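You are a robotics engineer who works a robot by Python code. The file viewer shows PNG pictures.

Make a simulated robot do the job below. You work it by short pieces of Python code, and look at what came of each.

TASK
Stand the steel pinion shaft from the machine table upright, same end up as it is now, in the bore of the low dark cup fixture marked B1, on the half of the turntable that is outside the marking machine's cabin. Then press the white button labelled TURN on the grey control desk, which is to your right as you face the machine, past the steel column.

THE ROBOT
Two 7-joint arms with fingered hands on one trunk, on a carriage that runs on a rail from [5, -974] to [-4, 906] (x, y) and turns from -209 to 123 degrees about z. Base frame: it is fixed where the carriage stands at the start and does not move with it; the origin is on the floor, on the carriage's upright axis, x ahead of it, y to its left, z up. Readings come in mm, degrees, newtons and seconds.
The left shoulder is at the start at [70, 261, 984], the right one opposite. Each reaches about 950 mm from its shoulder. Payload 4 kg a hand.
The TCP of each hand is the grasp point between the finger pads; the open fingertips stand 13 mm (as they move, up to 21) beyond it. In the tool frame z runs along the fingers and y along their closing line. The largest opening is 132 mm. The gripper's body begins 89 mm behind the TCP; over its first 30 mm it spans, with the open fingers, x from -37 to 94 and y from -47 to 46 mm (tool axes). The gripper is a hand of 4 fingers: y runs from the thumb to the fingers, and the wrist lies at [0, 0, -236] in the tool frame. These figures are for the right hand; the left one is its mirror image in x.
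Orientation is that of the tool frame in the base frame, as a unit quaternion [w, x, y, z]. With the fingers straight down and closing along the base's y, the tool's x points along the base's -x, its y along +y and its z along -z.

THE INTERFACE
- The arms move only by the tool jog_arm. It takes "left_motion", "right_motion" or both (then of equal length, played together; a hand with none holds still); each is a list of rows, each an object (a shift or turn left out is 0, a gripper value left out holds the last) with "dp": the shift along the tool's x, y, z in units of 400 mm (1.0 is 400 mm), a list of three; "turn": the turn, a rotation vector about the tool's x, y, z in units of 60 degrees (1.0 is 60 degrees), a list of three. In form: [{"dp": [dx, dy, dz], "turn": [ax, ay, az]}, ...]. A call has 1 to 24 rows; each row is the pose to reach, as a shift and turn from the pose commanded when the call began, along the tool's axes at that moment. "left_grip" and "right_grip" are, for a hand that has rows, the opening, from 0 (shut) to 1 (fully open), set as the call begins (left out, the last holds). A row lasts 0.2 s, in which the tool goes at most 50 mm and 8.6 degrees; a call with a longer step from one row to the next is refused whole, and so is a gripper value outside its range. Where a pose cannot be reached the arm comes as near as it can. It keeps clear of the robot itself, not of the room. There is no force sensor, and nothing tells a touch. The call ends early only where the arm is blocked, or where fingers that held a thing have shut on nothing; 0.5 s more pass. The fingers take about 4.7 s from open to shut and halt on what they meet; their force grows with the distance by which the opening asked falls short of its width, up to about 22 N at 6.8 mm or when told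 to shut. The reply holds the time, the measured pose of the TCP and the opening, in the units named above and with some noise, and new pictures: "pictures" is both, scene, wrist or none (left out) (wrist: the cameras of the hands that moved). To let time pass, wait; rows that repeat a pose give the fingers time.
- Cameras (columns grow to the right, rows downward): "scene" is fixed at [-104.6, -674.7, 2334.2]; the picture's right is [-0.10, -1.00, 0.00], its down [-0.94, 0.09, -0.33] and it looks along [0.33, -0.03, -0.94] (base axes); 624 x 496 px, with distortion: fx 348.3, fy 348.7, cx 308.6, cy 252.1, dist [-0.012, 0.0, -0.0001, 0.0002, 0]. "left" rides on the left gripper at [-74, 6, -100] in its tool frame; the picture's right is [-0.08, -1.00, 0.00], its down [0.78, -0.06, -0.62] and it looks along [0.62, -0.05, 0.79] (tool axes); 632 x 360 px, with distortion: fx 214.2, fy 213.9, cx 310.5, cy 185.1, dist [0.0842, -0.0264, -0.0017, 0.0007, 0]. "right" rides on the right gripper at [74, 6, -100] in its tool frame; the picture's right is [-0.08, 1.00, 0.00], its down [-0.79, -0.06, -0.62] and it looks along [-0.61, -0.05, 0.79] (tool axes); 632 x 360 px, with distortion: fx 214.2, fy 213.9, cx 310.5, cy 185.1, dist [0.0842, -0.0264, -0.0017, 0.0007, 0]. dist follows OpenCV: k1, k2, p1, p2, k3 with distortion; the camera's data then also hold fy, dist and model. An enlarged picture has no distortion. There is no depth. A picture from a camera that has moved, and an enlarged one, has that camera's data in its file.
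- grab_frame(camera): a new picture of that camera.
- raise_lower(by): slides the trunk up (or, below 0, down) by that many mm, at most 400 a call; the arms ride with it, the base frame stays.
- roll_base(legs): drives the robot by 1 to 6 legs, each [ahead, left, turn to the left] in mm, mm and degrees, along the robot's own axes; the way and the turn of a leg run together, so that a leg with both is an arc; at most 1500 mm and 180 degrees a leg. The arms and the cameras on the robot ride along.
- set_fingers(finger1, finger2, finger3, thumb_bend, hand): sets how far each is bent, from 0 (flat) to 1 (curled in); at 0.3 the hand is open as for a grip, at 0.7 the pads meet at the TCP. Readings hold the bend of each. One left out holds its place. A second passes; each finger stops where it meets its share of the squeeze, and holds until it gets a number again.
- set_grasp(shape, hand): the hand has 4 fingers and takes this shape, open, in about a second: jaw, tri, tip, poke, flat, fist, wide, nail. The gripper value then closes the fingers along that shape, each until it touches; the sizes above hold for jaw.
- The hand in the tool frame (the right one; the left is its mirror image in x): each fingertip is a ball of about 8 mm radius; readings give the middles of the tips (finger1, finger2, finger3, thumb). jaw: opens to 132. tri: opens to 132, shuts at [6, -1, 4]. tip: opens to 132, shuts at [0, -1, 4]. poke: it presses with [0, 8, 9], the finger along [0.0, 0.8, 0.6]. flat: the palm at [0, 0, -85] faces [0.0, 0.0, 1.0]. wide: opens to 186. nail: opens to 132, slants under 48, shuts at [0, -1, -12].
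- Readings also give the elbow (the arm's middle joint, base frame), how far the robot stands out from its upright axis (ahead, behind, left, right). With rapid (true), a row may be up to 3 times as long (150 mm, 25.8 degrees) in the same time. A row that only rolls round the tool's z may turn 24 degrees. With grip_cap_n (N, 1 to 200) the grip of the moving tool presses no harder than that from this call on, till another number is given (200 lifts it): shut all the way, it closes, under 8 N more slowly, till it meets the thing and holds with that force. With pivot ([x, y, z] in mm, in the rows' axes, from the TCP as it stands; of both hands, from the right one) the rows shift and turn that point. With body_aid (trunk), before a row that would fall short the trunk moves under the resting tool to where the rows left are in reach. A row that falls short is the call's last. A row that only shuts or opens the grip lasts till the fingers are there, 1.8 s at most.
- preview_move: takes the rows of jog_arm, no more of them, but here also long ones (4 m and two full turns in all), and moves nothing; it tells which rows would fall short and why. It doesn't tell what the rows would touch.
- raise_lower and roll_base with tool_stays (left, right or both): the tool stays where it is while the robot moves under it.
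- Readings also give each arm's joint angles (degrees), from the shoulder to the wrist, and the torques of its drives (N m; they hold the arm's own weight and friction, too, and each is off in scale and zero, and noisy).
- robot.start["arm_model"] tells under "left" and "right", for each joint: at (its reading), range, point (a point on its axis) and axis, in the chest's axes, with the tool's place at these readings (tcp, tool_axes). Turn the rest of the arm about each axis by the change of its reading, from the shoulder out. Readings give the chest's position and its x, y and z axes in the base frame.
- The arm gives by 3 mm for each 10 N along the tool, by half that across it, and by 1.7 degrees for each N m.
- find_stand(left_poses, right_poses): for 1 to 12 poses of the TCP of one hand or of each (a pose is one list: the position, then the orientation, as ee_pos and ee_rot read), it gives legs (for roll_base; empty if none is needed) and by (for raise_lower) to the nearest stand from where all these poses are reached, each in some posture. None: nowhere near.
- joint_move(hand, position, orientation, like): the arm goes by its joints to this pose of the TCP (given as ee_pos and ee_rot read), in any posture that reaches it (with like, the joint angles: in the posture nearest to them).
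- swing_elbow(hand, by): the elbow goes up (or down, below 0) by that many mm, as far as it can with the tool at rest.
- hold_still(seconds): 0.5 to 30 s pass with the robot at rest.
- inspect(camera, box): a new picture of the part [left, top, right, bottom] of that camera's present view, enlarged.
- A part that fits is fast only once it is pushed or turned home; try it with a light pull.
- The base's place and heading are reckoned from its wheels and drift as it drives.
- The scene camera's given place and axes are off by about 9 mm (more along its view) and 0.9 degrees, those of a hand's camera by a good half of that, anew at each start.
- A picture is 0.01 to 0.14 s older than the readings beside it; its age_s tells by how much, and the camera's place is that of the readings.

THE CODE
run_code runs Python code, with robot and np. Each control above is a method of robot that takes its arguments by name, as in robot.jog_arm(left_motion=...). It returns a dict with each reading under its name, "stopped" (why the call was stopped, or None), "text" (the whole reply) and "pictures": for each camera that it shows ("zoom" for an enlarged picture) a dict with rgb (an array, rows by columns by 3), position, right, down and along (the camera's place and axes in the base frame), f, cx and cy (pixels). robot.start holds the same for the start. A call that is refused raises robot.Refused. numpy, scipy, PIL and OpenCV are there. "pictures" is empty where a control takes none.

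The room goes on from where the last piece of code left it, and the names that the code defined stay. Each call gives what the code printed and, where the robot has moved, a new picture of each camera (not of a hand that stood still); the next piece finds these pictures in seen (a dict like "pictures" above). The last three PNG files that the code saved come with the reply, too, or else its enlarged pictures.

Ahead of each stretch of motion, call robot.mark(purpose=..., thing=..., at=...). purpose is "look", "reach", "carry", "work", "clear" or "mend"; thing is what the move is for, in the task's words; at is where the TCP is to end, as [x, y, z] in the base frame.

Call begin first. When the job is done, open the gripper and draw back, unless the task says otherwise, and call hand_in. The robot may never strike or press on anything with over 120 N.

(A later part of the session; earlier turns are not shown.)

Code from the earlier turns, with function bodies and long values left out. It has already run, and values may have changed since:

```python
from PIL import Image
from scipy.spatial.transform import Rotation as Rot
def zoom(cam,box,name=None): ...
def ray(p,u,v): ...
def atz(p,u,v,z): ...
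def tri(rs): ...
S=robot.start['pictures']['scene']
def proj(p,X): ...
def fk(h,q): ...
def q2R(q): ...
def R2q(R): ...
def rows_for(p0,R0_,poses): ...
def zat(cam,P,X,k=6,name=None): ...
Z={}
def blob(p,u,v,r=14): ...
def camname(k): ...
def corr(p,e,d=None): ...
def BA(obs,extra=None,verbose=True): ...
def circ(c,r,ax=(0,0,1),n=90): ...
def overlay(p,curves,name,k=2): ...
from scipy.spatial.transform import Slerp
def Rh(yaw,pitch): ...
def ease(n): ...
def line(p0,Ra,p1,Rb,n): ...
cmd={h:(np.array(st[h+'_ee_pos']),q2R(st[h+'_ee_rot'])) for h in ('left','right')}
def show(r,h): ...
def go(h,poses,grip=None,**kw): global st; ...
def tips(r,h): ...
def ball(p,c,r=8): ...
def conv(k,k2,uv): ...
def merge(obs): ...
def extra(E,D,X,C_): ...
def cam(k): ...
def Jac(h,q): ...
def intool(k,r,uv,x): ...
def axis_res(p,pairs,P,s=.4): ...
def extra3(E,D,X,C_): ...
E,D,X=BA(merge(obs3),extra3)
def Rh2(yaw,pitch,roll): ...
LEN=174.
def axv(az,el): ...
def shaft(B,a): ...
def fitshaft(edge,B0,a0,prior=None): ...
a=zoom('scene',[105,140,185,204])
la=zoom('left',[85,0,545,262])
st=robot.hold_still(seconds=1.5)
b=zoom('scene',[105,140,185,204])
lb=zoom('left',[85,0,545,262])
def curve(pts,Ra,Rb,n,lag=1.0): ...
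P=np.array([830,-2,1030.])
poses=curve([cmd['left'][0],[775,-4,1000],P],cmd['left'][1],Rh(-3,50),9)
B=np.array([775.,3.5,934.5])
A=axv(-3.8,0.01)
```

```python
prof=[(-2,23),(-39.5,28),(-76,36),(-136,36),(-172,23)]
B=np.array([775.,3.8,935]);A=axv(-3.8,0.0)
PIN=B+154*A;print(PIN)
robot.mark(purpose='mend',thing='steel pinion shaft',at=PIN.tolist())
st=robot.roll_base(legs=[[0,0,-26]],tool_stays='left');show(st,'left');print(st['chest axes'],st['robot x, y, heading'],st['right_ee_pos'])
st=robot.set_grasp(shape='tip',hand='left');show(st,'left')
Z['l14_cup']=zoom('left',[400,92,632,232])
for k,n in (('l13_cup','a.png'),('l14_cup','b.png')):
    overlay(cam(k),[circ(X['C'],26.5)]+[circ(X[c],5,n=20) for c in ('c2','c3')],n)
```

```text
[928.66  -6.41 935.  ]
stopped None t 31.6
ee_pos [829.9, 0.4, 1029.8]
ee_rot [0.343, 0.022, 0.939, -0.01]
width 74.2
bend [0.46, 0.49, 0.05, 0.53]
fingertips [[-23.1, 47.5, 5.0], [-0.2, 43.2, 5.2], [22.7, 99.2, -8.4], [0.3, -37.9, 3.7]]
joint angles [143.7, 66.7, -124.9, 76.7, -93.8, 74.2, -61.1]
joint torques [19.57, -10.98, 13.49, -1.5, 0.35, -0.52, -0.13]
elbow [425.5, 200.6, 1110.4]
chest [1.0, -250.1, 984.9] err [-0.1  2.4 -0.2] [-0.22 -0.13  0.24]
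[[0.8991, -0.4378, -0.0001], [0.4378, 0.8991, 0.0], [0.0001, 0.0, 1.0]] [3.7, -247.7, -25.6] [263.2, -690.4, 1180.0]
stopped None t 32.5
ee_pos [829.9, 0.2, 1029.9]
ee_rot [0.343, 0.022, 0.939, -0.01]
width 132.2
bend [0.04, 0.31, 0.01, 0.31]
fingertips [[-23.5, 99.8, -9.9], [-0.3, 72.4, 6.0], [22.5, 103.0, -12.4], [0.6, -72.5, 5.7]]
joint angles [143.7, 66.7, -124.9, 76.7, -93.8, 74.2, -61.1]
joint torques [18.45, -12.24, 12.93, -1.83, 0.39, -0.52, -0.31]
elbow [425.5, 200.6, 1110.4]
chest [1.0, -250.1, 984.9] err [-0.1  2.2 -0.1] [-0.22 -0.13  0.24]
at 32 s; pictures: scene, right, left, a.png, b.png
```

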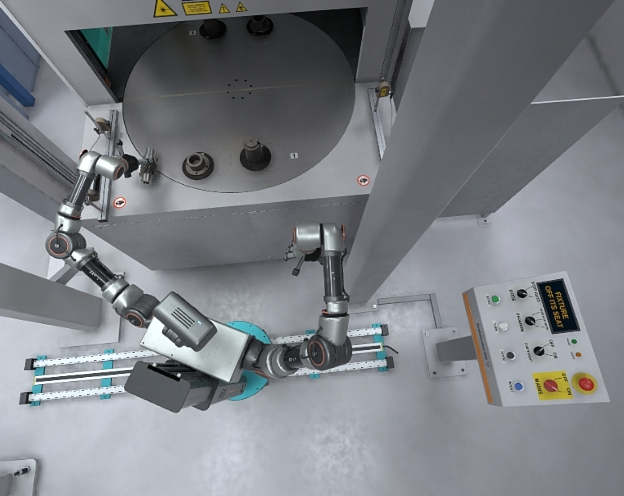

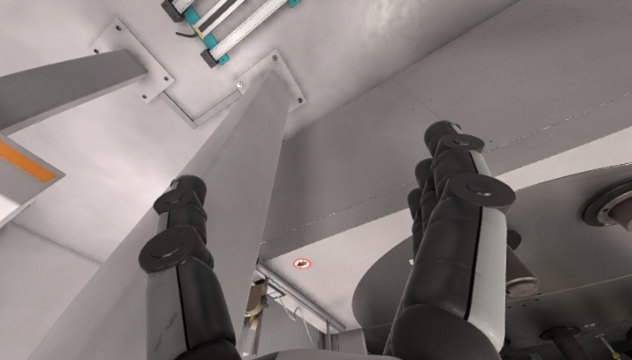

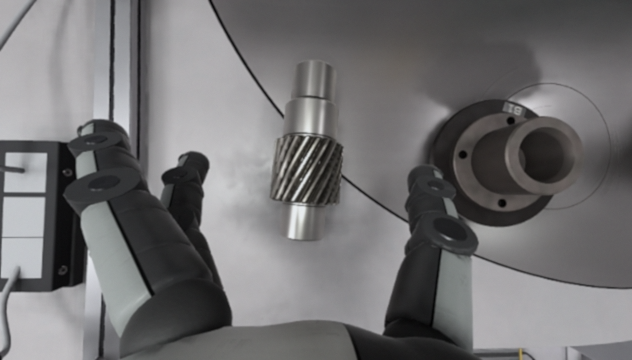

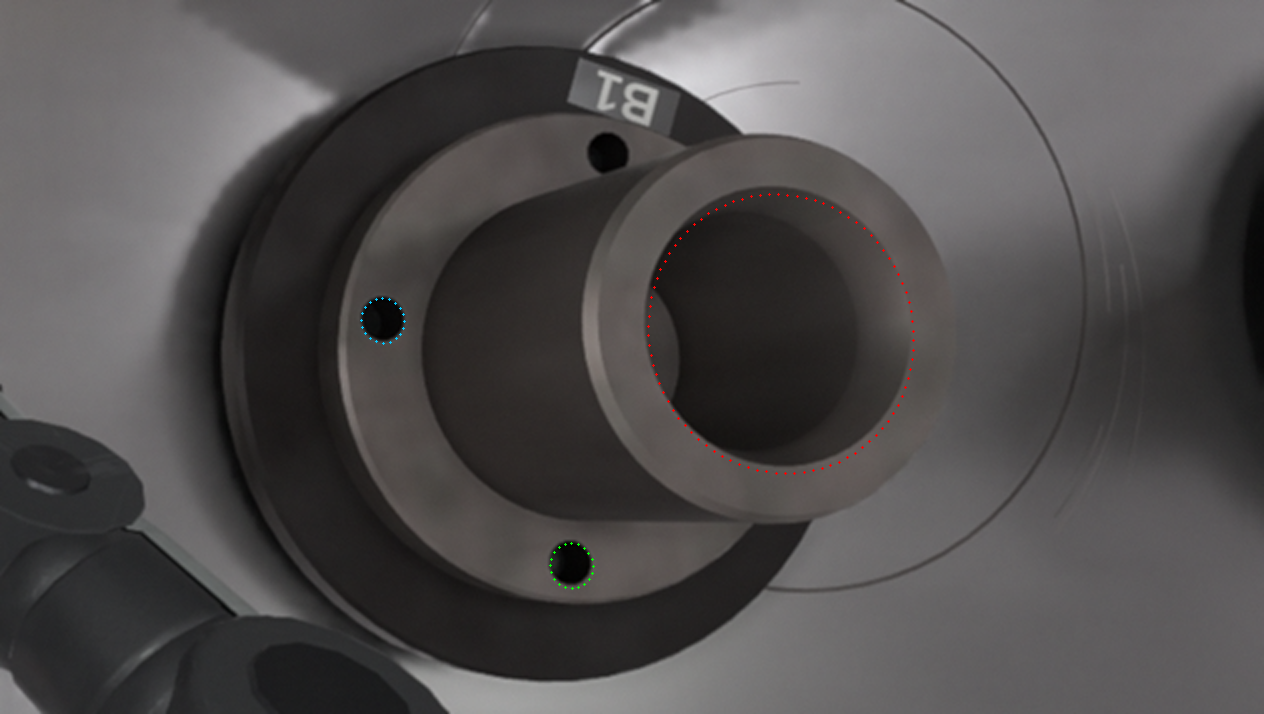

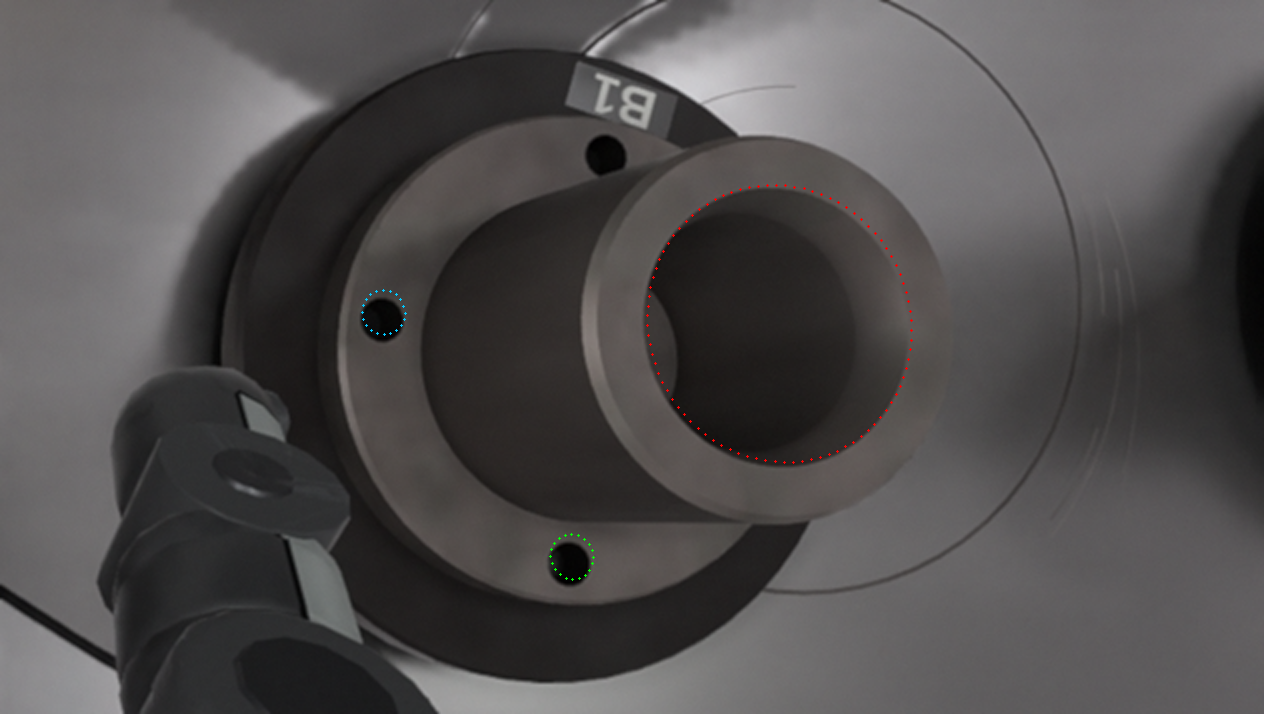

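```python
def sync(h): cmd[h]=(np.array(st[h+'_ee_pos']),q2R(st[h+'_ee_rot']))
sync('left');sync('right')
Rp=Rh(-3.8,66)
def pinpath(th,L=154.):
    # place of the pinch as the shaft is raised by th degrees: first about the gear's edge, then about the foot's edge
    def rot(v,a): c,s=np.cos(np.radians(a)),np.sin(np.radians(a));return np.array([c*v[0]-s*v[1],s*v[0]+c*v[1]])
    g=np.array([38,-35.]);e=np.array([0.7,-22.3]);p=np.array([L,0.]);t1=np.degrees(np.arctan2(e[1]-g[1],g[0]-e[0]))
    q=g+rot(p-g,th) if th<=t1 else g+rot(e-g,t1)+rot(p-e,th)
    return B+q[0]*A+[0,0,q[1]]
arc=[(pinpath(t),Rh(-3.8,66-51*t/90)) for t in np.linspace(0,90,10)]
print(np.array([p for p,_ in arc]))
poses=curve([cmd['left'][0],PIN+[-10,0,70],PIN+[0,0.5,0]],cmd['left'][1],Rp,11)
print(robot.preview_move(left_motion=rows_for(*cmd['left'],poses+arc))['text'])
```

```text
[[ 928.66   -6.41  935.  ]
 [ 920.84   -5.89  954.61]
 [ 909.73   -5.15  973.39]
 [ 894.94   -4.17  995.96]
 [ 876.47   -2.94 1015.62]
 [ 854.88   -1.51 1031.77]
 [ 830.81    0.09 1043.91]
 [ 805.01    1.81 1051.68]
 [ 778.25    3.58 1054.84]
 [ 751.35    5.37 1053.3 ]]
every row is in reach
left fingertips at the last pose, as now bent (base frame): [[754.0, 106.0, 1078.0], [761.0, 77.0, 1051.0], [740.0, 109.0, 1034.0], [751.0, -66.0, 1052.0]]
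at 32 s; pictures: scene
```

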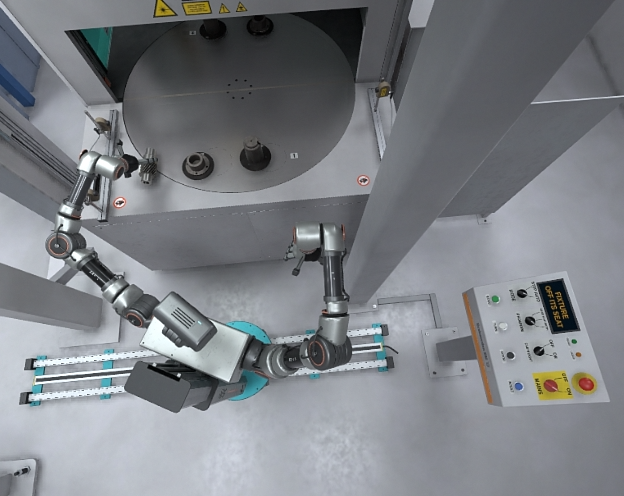

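```python
robot.mark(purpose='mend',thing='steel pinion shaft',at=PIN.tolist())
go('left',poses,grip=0.58);print(tips(st,'left')-PIN)
Z['l15']=zoom('left',[85,40,545,302]);overlay(cam('l15'),shaft(B,A)+[ball(cam('l15'),t) for t in tips(st,'left')],'a.png')
```

```text
stopped None t 35.2
ee_pos [928.7, -5.7, 934.7]
ee_rot [0.208, 0.031, 0.978, -0.008]
width 77.3
bend [0.01, 0.47, 0.03, 0.46]
fingertips [[-23.2, 102.3, -11.1], [-0.6, 45.9, 4.5], [22.7, 99.6, -9.2], [0.1, -48.9, 3.7]]
joint angles [115.3, 48.3, -116.7, 32.8, -76.6, 75.9, -85.7]
joint torques [27.82, -4.73, 8.24, -1.39, 0.74, -0.44, -0.2]
elbow [516.3, 81.9, 1084.7]
chest [0.5, -248.7, 984.5] err [ 0.04  0.21 -0.3 ] [-0.16 -0.01  0.14]
[[ 23.22 101.78  19.  ]
 [  5.35  46.35  -4.29]
 [-18.02 101.66  -1.41]
 [ -1.68 -48.19  -3.59]]
at 35 s; pictures: scene, left, a.png
```

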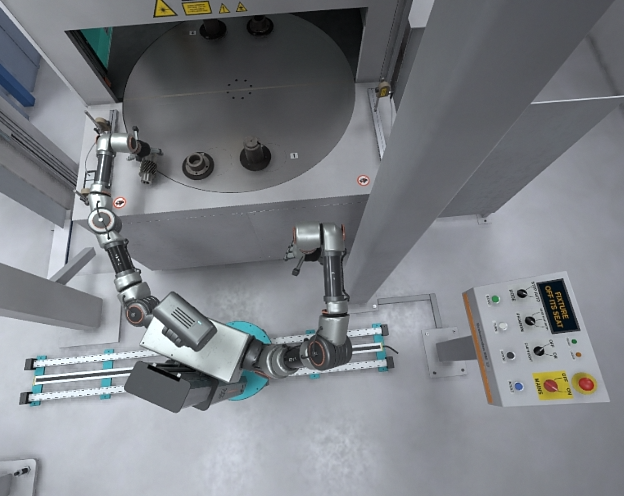

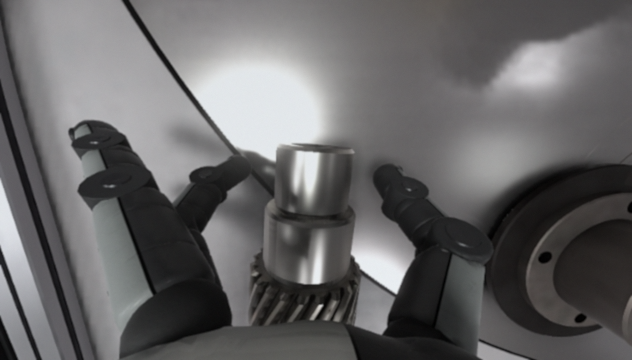

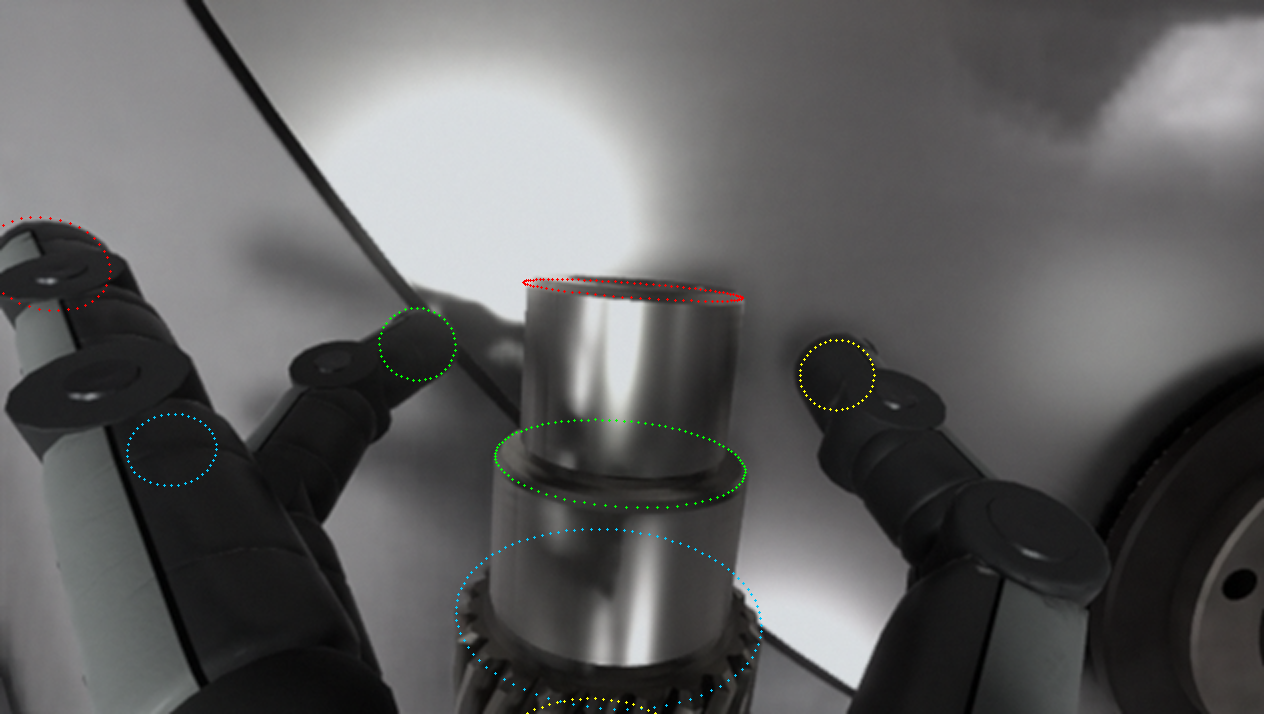

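```python
go('left',[cmd['left']],grip=0.0)
Z['l16']=zoom('left',[85,40,545,302]);overlay(cam('l16'),shaft(B,A)+[ball(cam('l16'),t) for t in tips(st,'left')],'a.png')
def arcrows(t0,t1,n,off=(0,0.5,0)): return [(pinpath(t)+off,Rh(-3.8,66-51*t/90)) for t in t0+(t1-t0)*ease(n)]
def model(t): b=pinpath(t,0);a=pinpath(t,1.)-b;return b,a
robot.mark(purpose='mend',thing='steel pinion shaft',at=pinpath(90).tolist())
go('left',arcrows(0,14,7))
Z['l17']=zoom('left',[85,40,545,302]);overlay(cam('l17'),shaft(*model(14))+[ball(cam('l17'),t) for t in tips(st,'left')],'b.png')
Z['s17']=zoom('scene',[105,140,185,204]);overlay(cam('s17'),shaft(*model(14)),'c.png')
```

```text
stopped None t 38.4
ee_pos [928.8, -6.3, 932.9]
ee_rot [0.209, 0.03, 0.977, -0.008]
width 39.0
bend [0.2, 0.59, 0.22, 0.57]
fingertips [[-23.4, 84.5, 2.2], [0.5, 26.2, 4.6], [23.2, 81.8, 1.3], [0.0, -29.7, 2.0]]
joint angles [115.3, 48.4, -116.7, 33.1, -76.7, 75.9, -85.5]
joint torques [29.75, -6.97, 10.1, -1.95, 1.64, -0.5, -0.28]
elbow [515.7, 80.2, 1087.4]
chest [1.0, -248.6, 984.9] err [ 0.14 -0.39 -2.1 ] [-0.19 -0.14  0.24]
stopped None t 40.3
ee_pos [918.4, -5.6, 958.4]
ee_rot [0.274, 0.031, 0.961, -0.009]
width 38.7
bend [0.26, 0.59, 0.27, 0.57]
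fingertips [[-23.4, 78.6, 4.6], [0.5, 26.2, 4.6], [23.2, 77.2, 3.7], [0.0, -29.7, 2.0]]
joint angles [122.1, 55.5, -117.6, 49.0, -83.6, 70.0, -76.7]
joint torques [31.18, -7.22, 14.66, -1.72, 1.32, -0.58, -0.18]
elbow [487.8, 128.9, 1095.2]
chest [1.7, -248.0, 984.1] err [ 1.63 -0.48 -3.62] [-0.01  0.11  0.1 ]
at 40 s; pictures: scene, left, a.png, b.png, c.png
```

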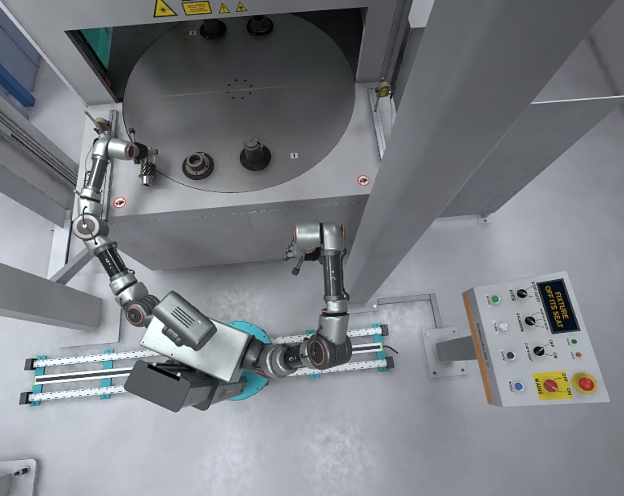

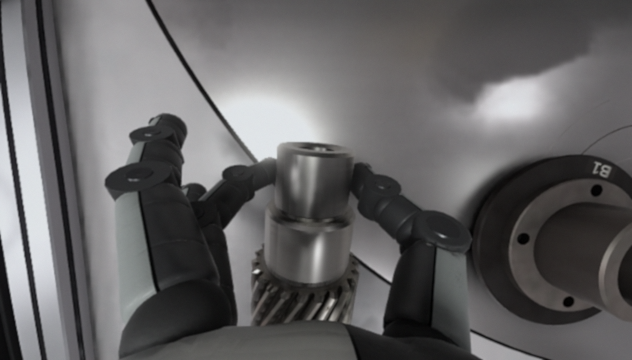

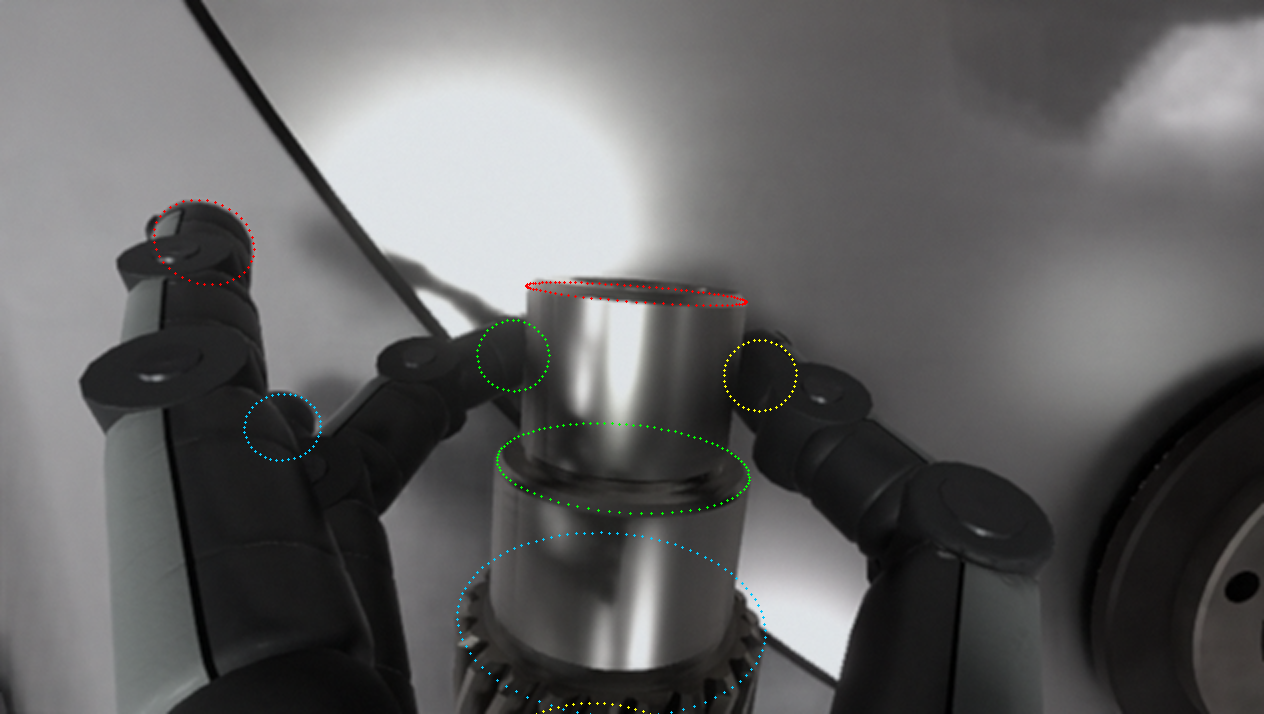

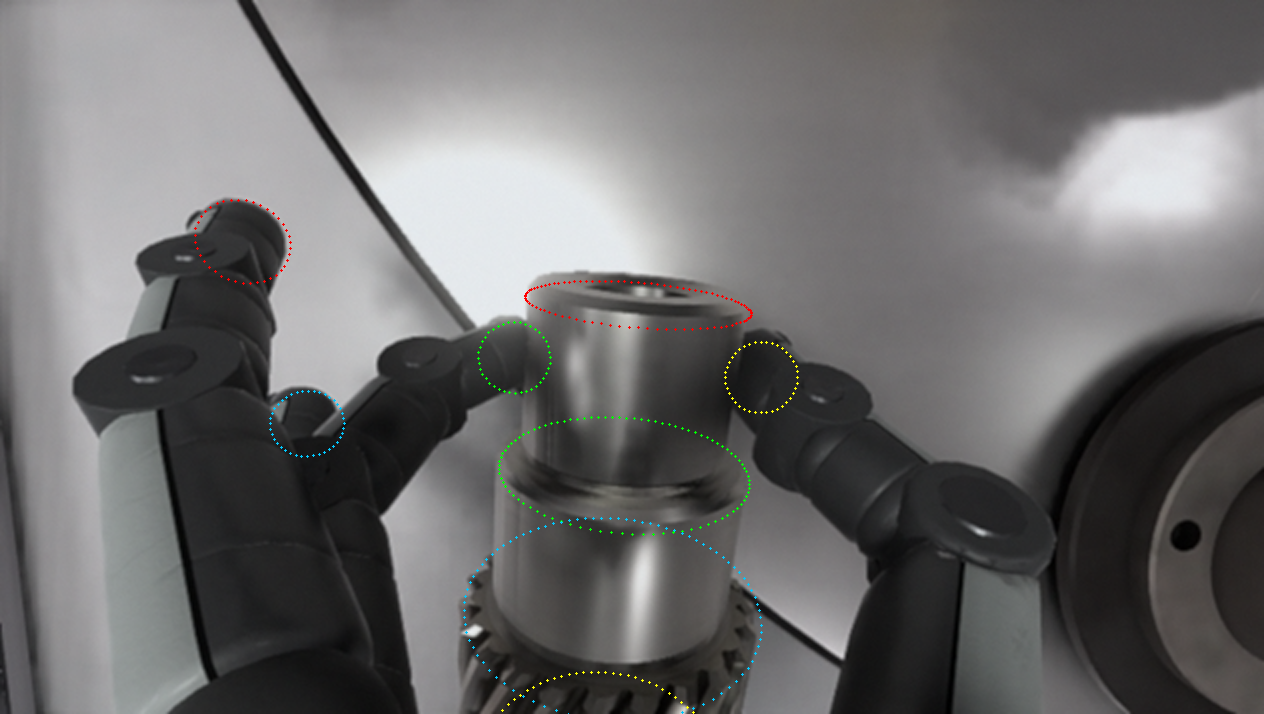

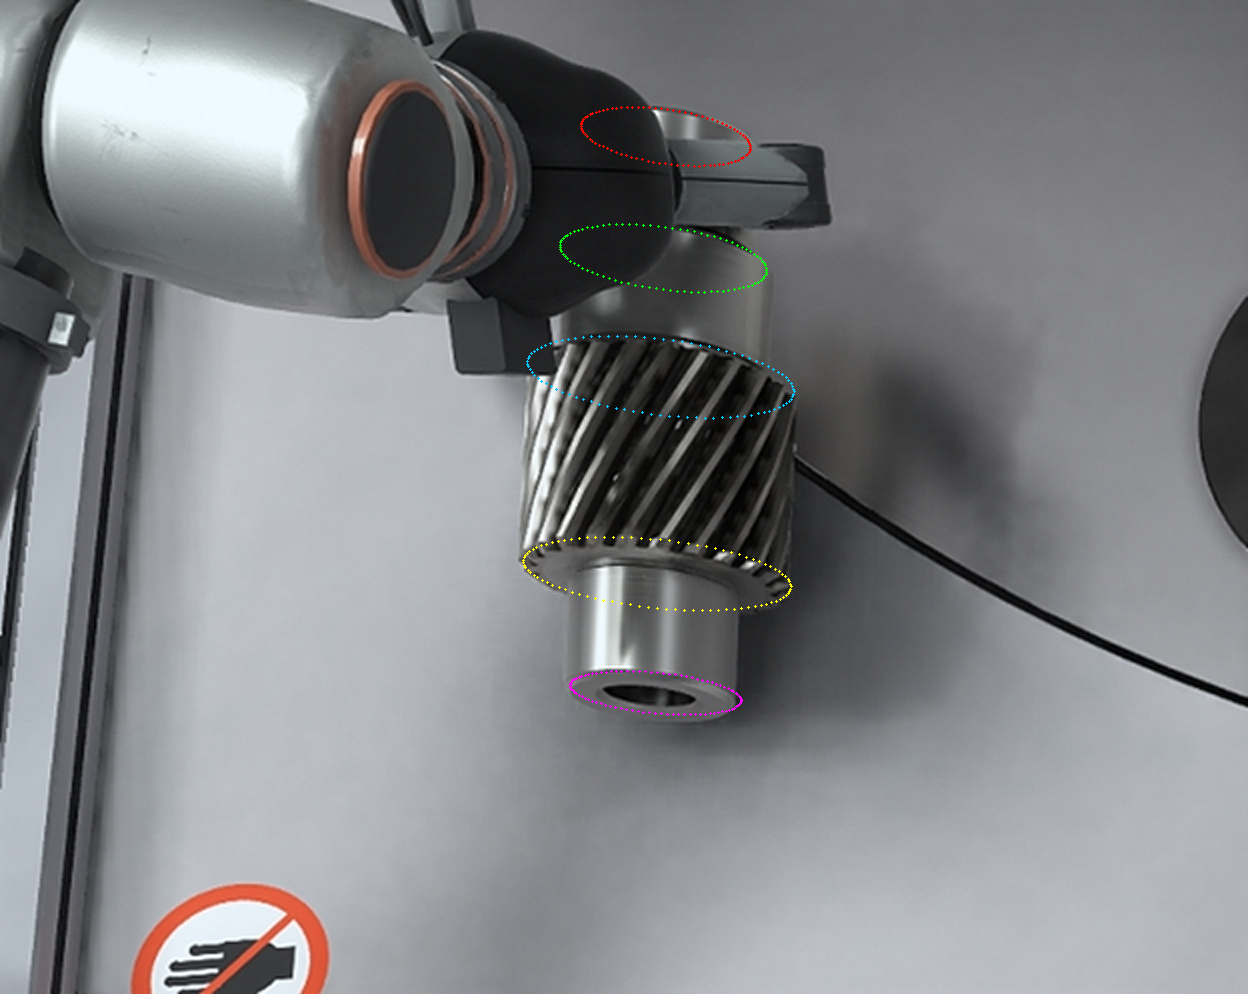

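```python
def tcp_at(t):
    b,a=model(t);n=np.cross(np.cross([0,0,1.],A),a);R=Rh(-3.8,66-51*t/90)
    return b+155.5*a+4.5*n-3.3*R[:,2]+[0,0.5,0],R
print(tcp_at(14)[0],cmd['left'][0],tcp_at(90)[0])
go('left',[tcp_at(t) for t in 14+41*ease(14)])
Z['l18']=zoom('left',[85,40,545,302]);overlay(cam('l18'),shaft(*model(55))+[ball(cam('l18'),t) for t in tips(st,'left')],'a.png')
Z['s18']=zoom('scene',[105,140,185,204]);overlay(cam('s18'),shaft(*model(55)),'b.png')
```

```text
[917.57  -5.17 960.82] [916.77  -5.12 962.02] [ 752.66    5.78 1055.65]
stopped None t 43.3
ee_pos [847.2, -0.4, 1039.2]
ee_rot [0.465, 0.029, 0.885, -0.017]
width 39.0
bend [0.26, 0.59, 0.27, 0.57]
fingertips [[-23.4, 78.6, 4.6], [0.5, 26.2, 4.6], [23.2, 77.2, 3.7], [0.0, -29.7, 2.0]]
joint angles [141.2, 73.5, -118.9, 86.7, -108.2, 64.5, -54.7]
joint torques [23.55, -12.25, 20.46, -1.22, 0.28, -1.55, -0.21]
elbow [417.3, 229.4, 1075.4]
chest [1.5, -247.9, 983.7] err [ 2.26 -0.05  0.3 ] [-0.2  -0.26 -0.05]
at 43 s; pictures: scene, left, a.png, b.png
```

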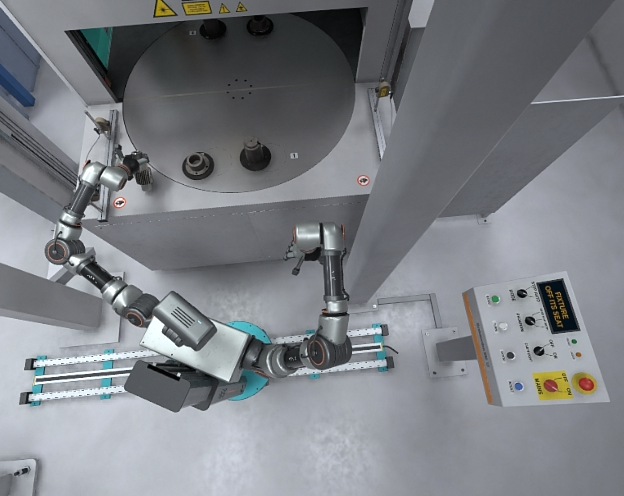

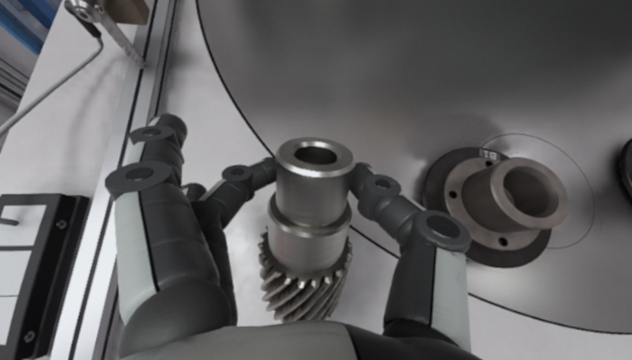

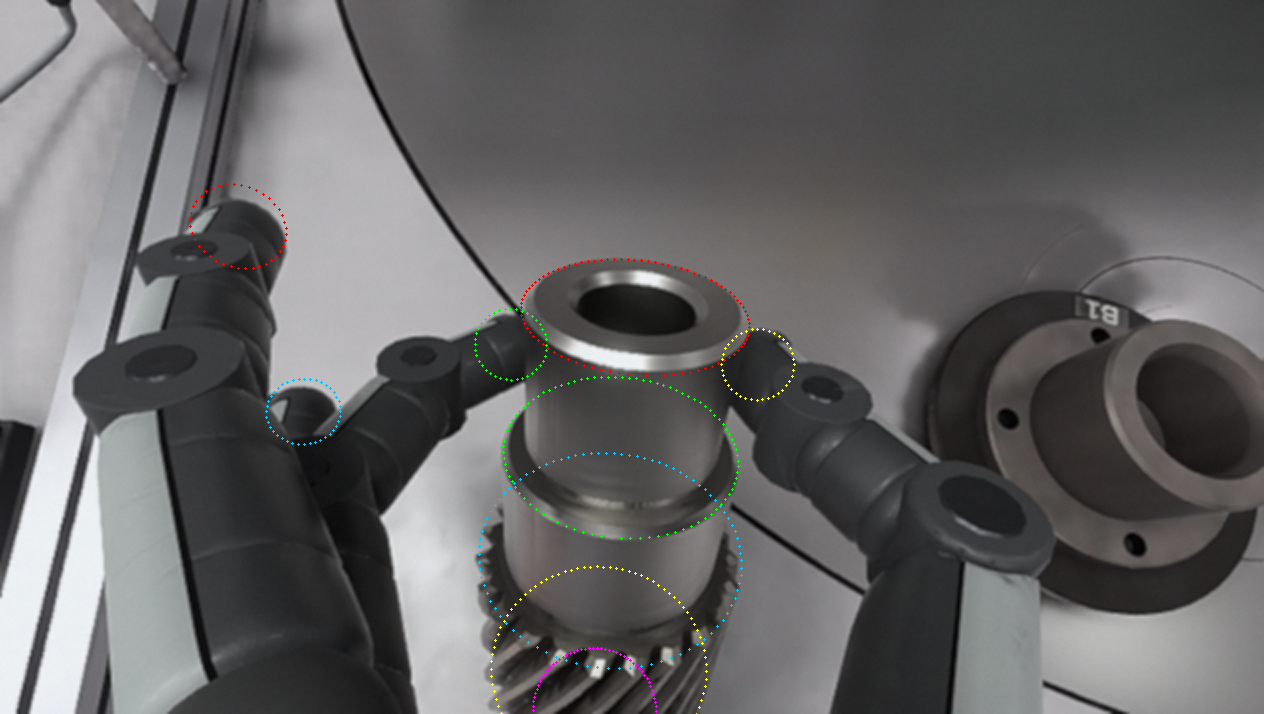

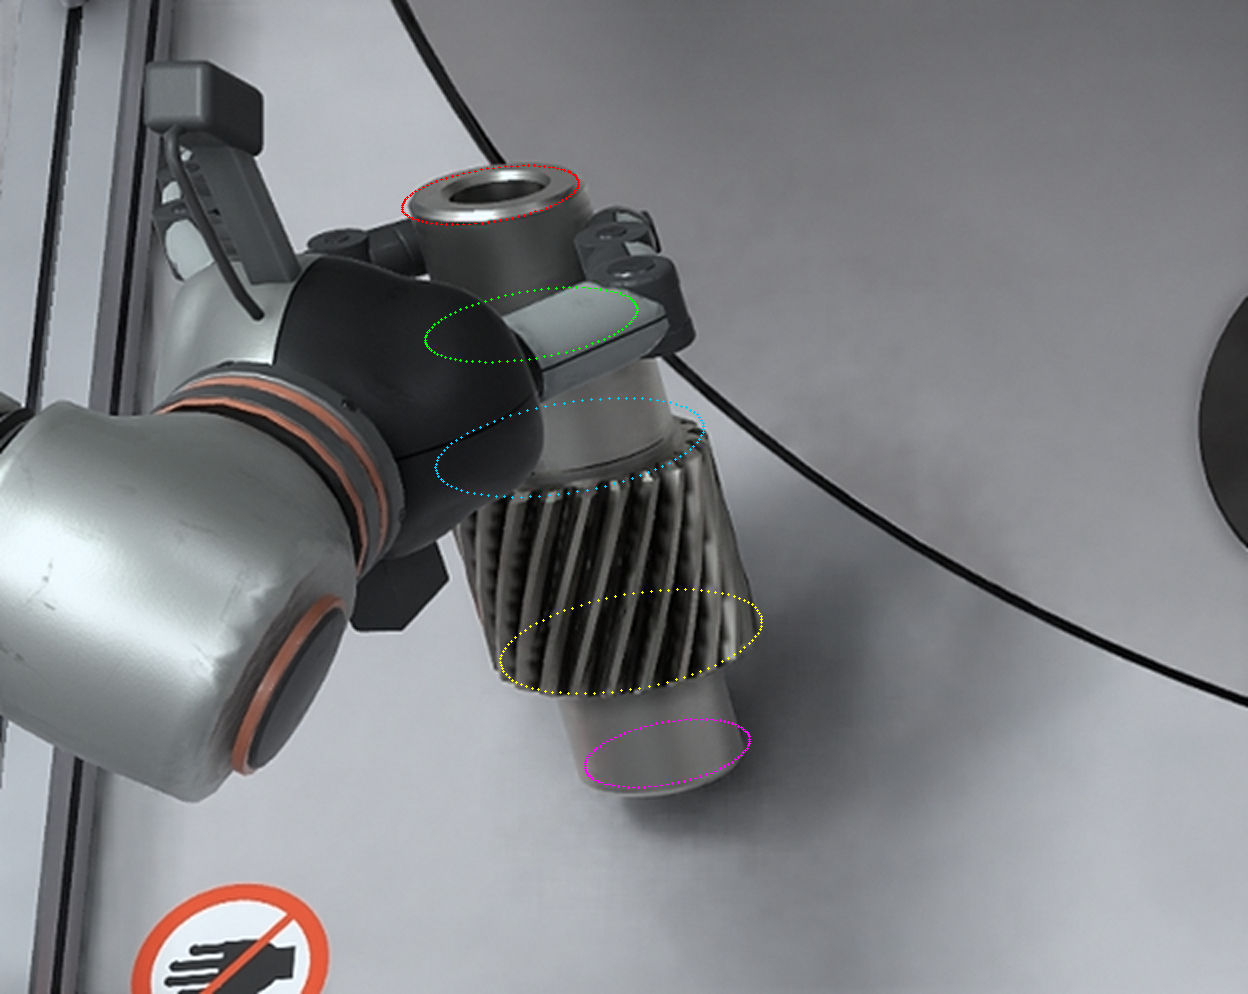

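```python
go('left',[(tcp_at(55+35*s)[0]+s*np.array([-0.5,0.7,0]),tcp_at(55+35*s)[1]) for s in ease(14)])
Z['l19']=zoom('left',[85,40,545,302]);overlay(cam('l19'),shaft(*model(90))+[ball(cam('l19'),t) for t in tips(st,'left')],'a.png')
Z['s19']=zoom('scene',[100,148,180,212]);overlay(cam('s19'),shaft(*model(90)),'b.png');print(model(90))
```

```text
stopped None t 46.4
ee_pos [749.4, 6.0, 1057.3]
ee_rot [0.61, 0.028, 0.791, -0.024]
width 39.1
bend [0.26, 0.59, 0.27, 0.57]
fingertips [[-23.4, 78.6, 4.6], [0.5, 26.2, 4.6], [23.2, 77.2, 3.7], [-0.3, -28.6, 3.7]]
joint angles [146.6, 92.4, -112.6, 118.1, -130.1, 67.7, -42.3]
joint torques [11.71, -12.5, 13.26, -2.61, -1.15, -0.92, -0.24]
elbow [355.1, 282.6, 988.3]
chest [0.2, -248.0, 984.5] err [-2.76 -0.48  1.65] [-0.24 -0.27 -0.42]
(array([751.35,   5.37, 899.3 ]), array([0., 0., 1.]))
at 46 s; pictures: scene, left, a.png, b.png
```

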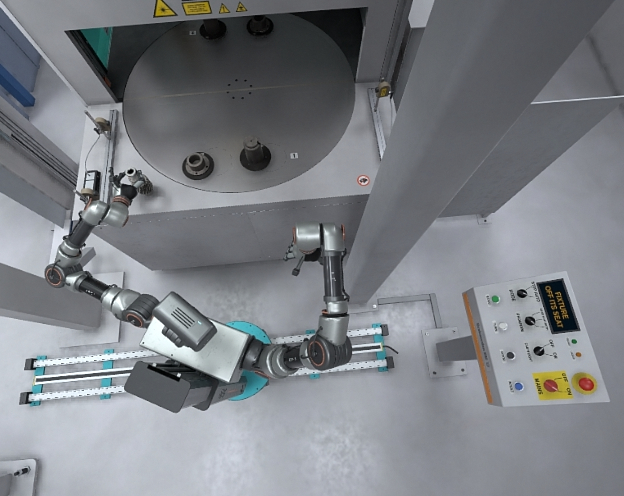

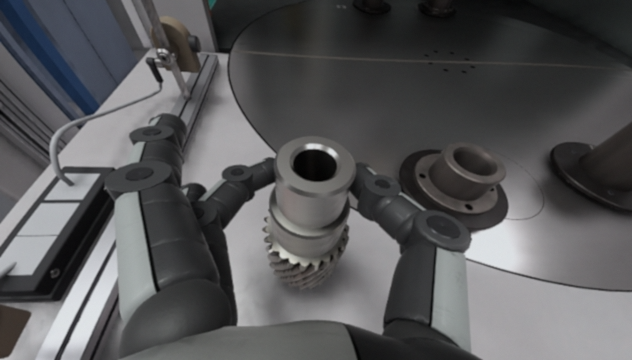

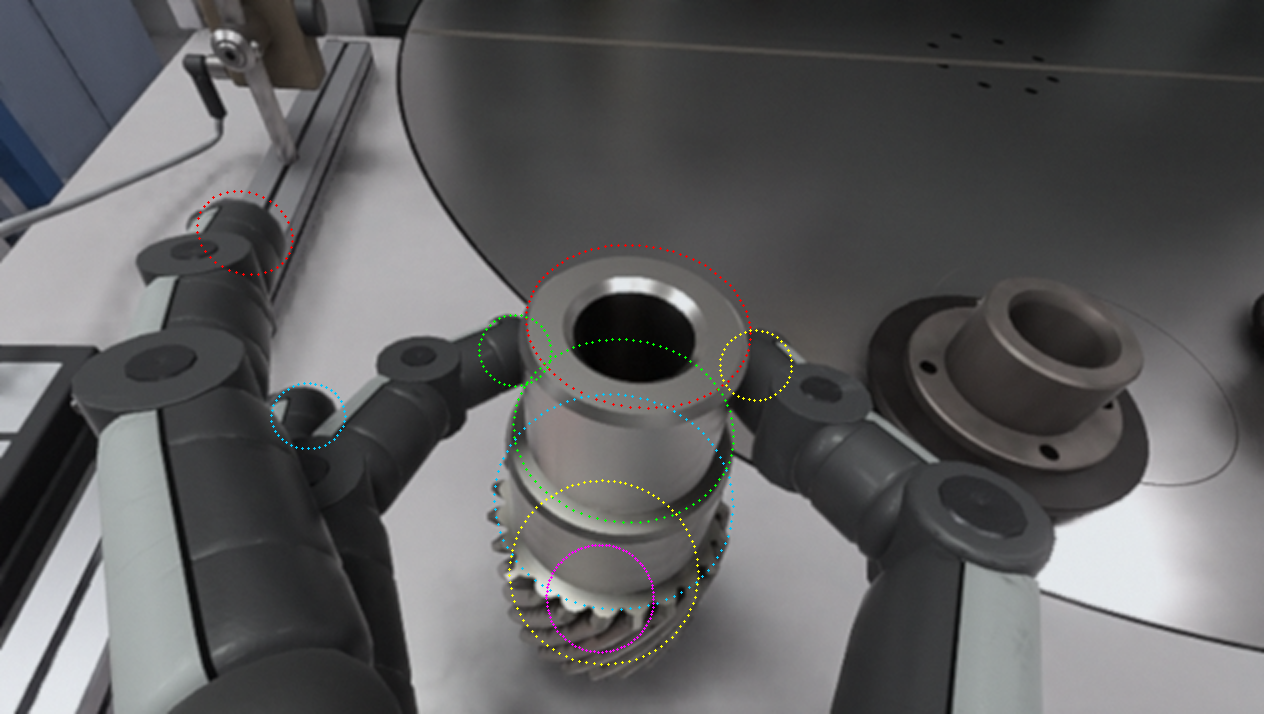

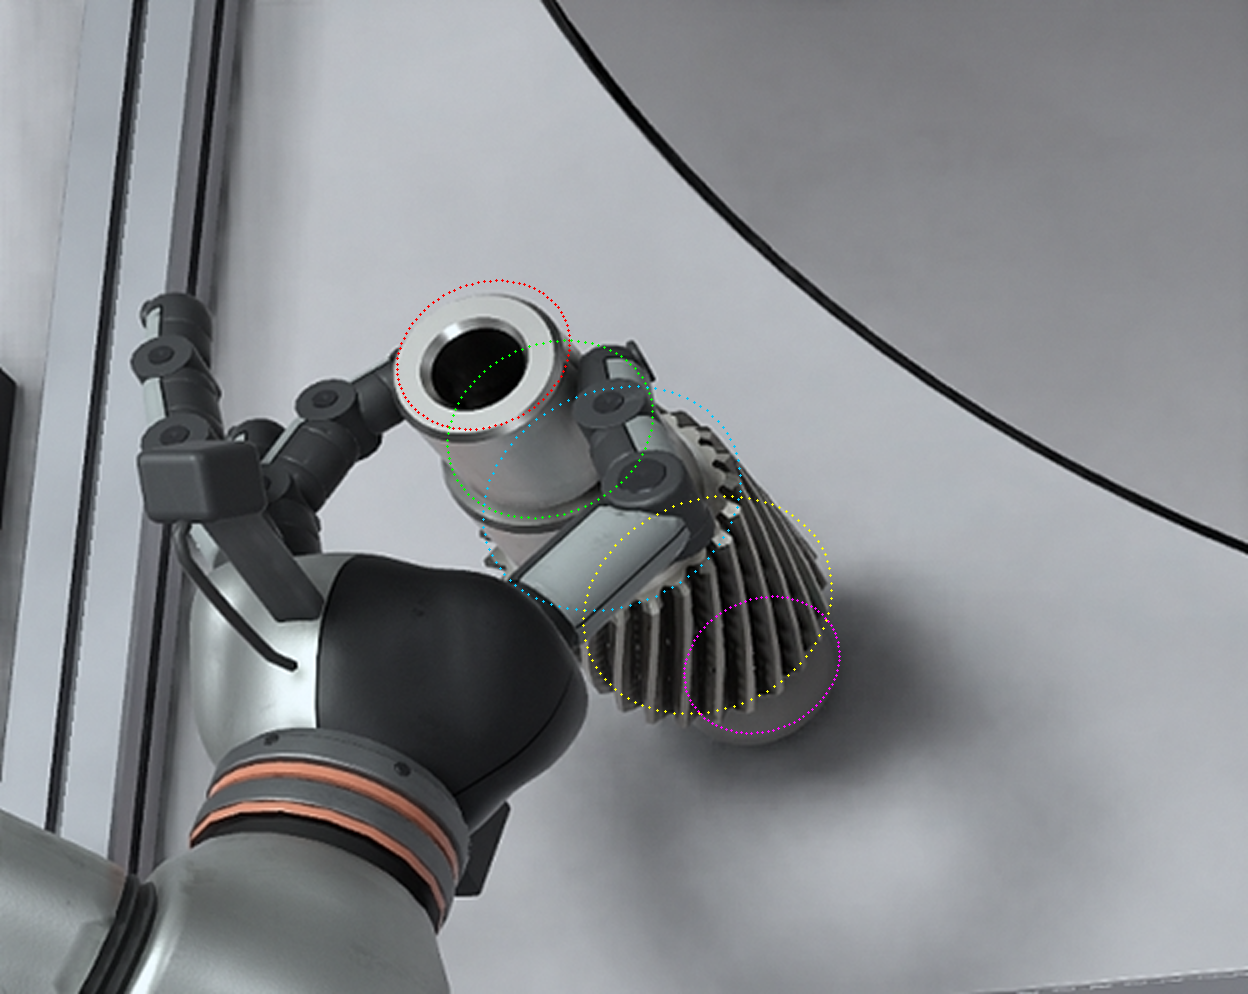

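```python
def armpts(h,q,chest,axes):
    p,R,pts,axs=fk(h,q);M=np.array(axes).T
    return pts@M.T+chest,axs@M.T
st19=st
for r,name in ((robot.start,'a.png'),(st,'b.png')):
    pts,axs=armpts('left',r['left_joint angles'],np.array(r['chest position']),r['chest axes'])
    print(pts[5],axs[5],pts[3],axs[3])
    P=corr(S if r is robot.start else zoom('scene',[30,160,200,295]),E['scene'])
    cs_=[]
    for h in ('left','right'):
        pts,axs=armpts(h,r[h+'_joint angles'],np.array(r['chest position']),r['chest axes'])
        cs_+=[ball(P,pts[5],48),ball(P,pts[5]+100*axs[5],48),ball(P,pts[3],55),ball(P,pts[3]+100*axs[3],55),np.linspace(X['rod'],X['rod']-[0,0,200],20)]
    overlay(P,cs_,name)
```

```text
[ 590.8   122.76 1416.08] [ 0.3   0.95 -0.  ] [ 331.54  255.81 1250.26] [ 0.46  0.78 -0.43]
[ 521.31   24.57 1118.43] [0.24 0.66 0.71] [356.61 284.11 988.93] [ 0.5  -0.26 -0.83]
at 46 s; pictures: a.png, b.png
```

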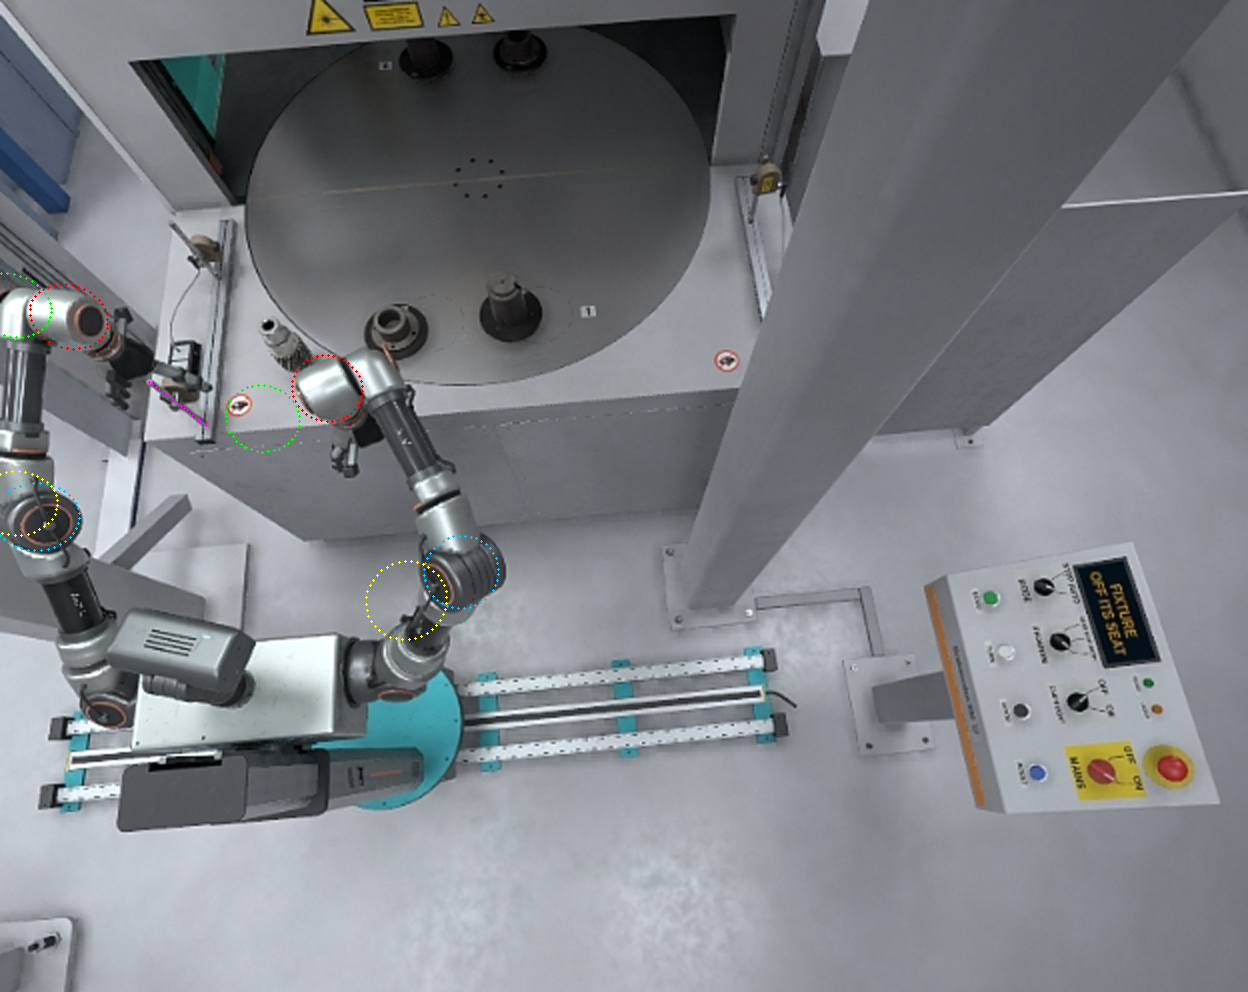

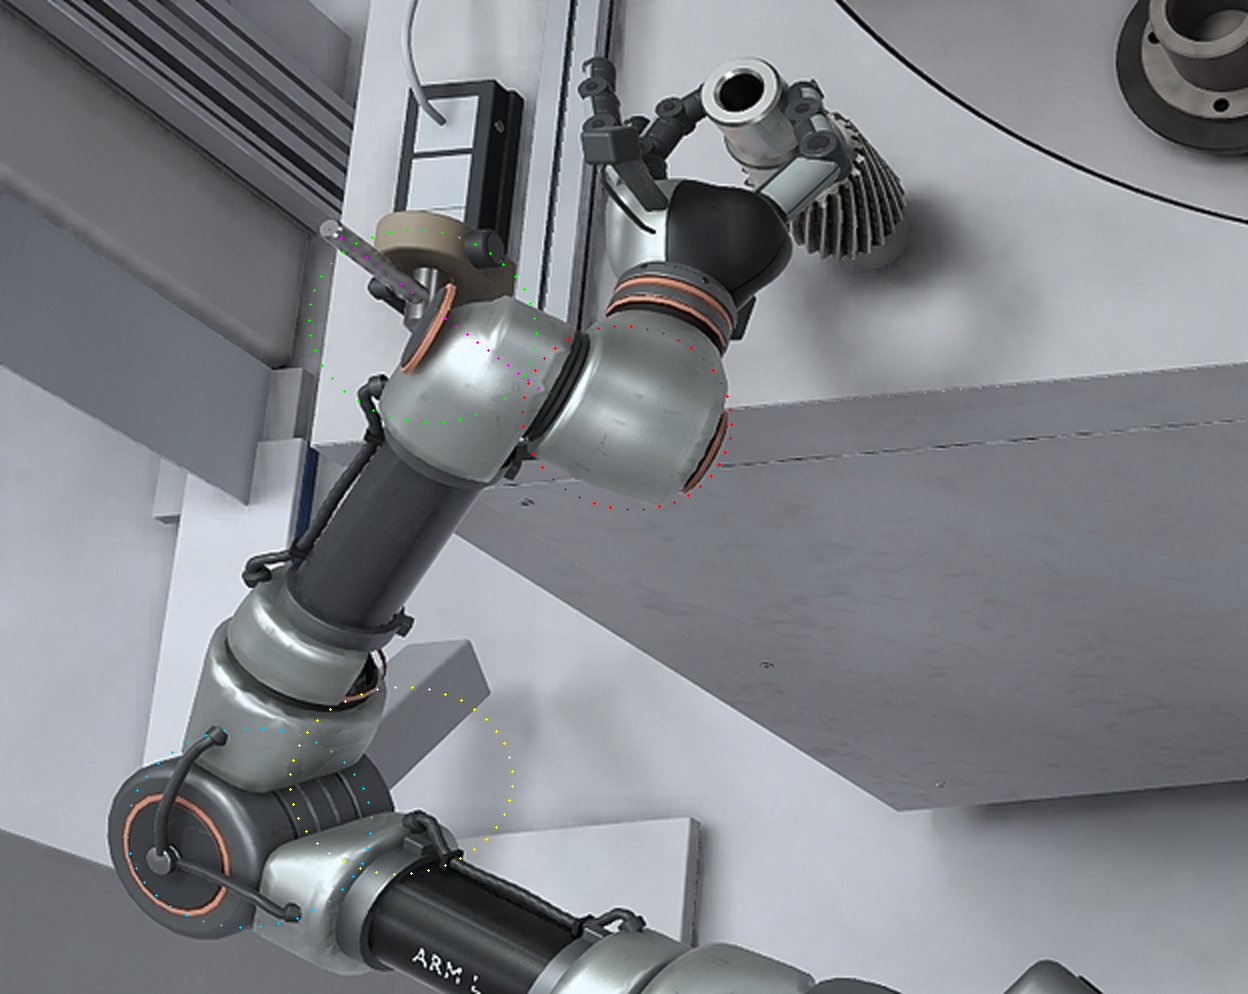

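```python
robot.mark(purpose='mend',thing='steel pinion shaft',at=[748,6,1051])
go('left',[(cmd['left'][0]+[-2.5,0,0.5],cmd['left'][1])]*6,grip=0.6)
Z['s20']=zoom('scene',[100,148,180,212],'a.png')
```

```text
stopped None t 48.6
ee_pos [748.5, 7.2, 1056.4]
ee_rot [0.609, 0.027, 0.793, -0.023]
width 78.5
bend [0.01, 0.46, 0.02, 0.47]
fingertips [[-23.2, 102.9, -11.5], [0.3, 46.8, 5.2], [23.1, 102.4, -11.3], [0.4, -48.8, 3.0]]
joint angles [146.4, 92.5, -112.6, 118.4, -130.2, 68.1, -42.2]
joint torques [11.18, -11.32, 12.49, -1.33, -0.58, -0.62, -0.24]
elbow [356.1, 282.6, 987.5]
chest [0.3, -248.1, 984.5] err [-1.16  0.72  0.25] [-0.21 -0.04 -0.26]
at 49 s; pictures: scene, left, a.png
```

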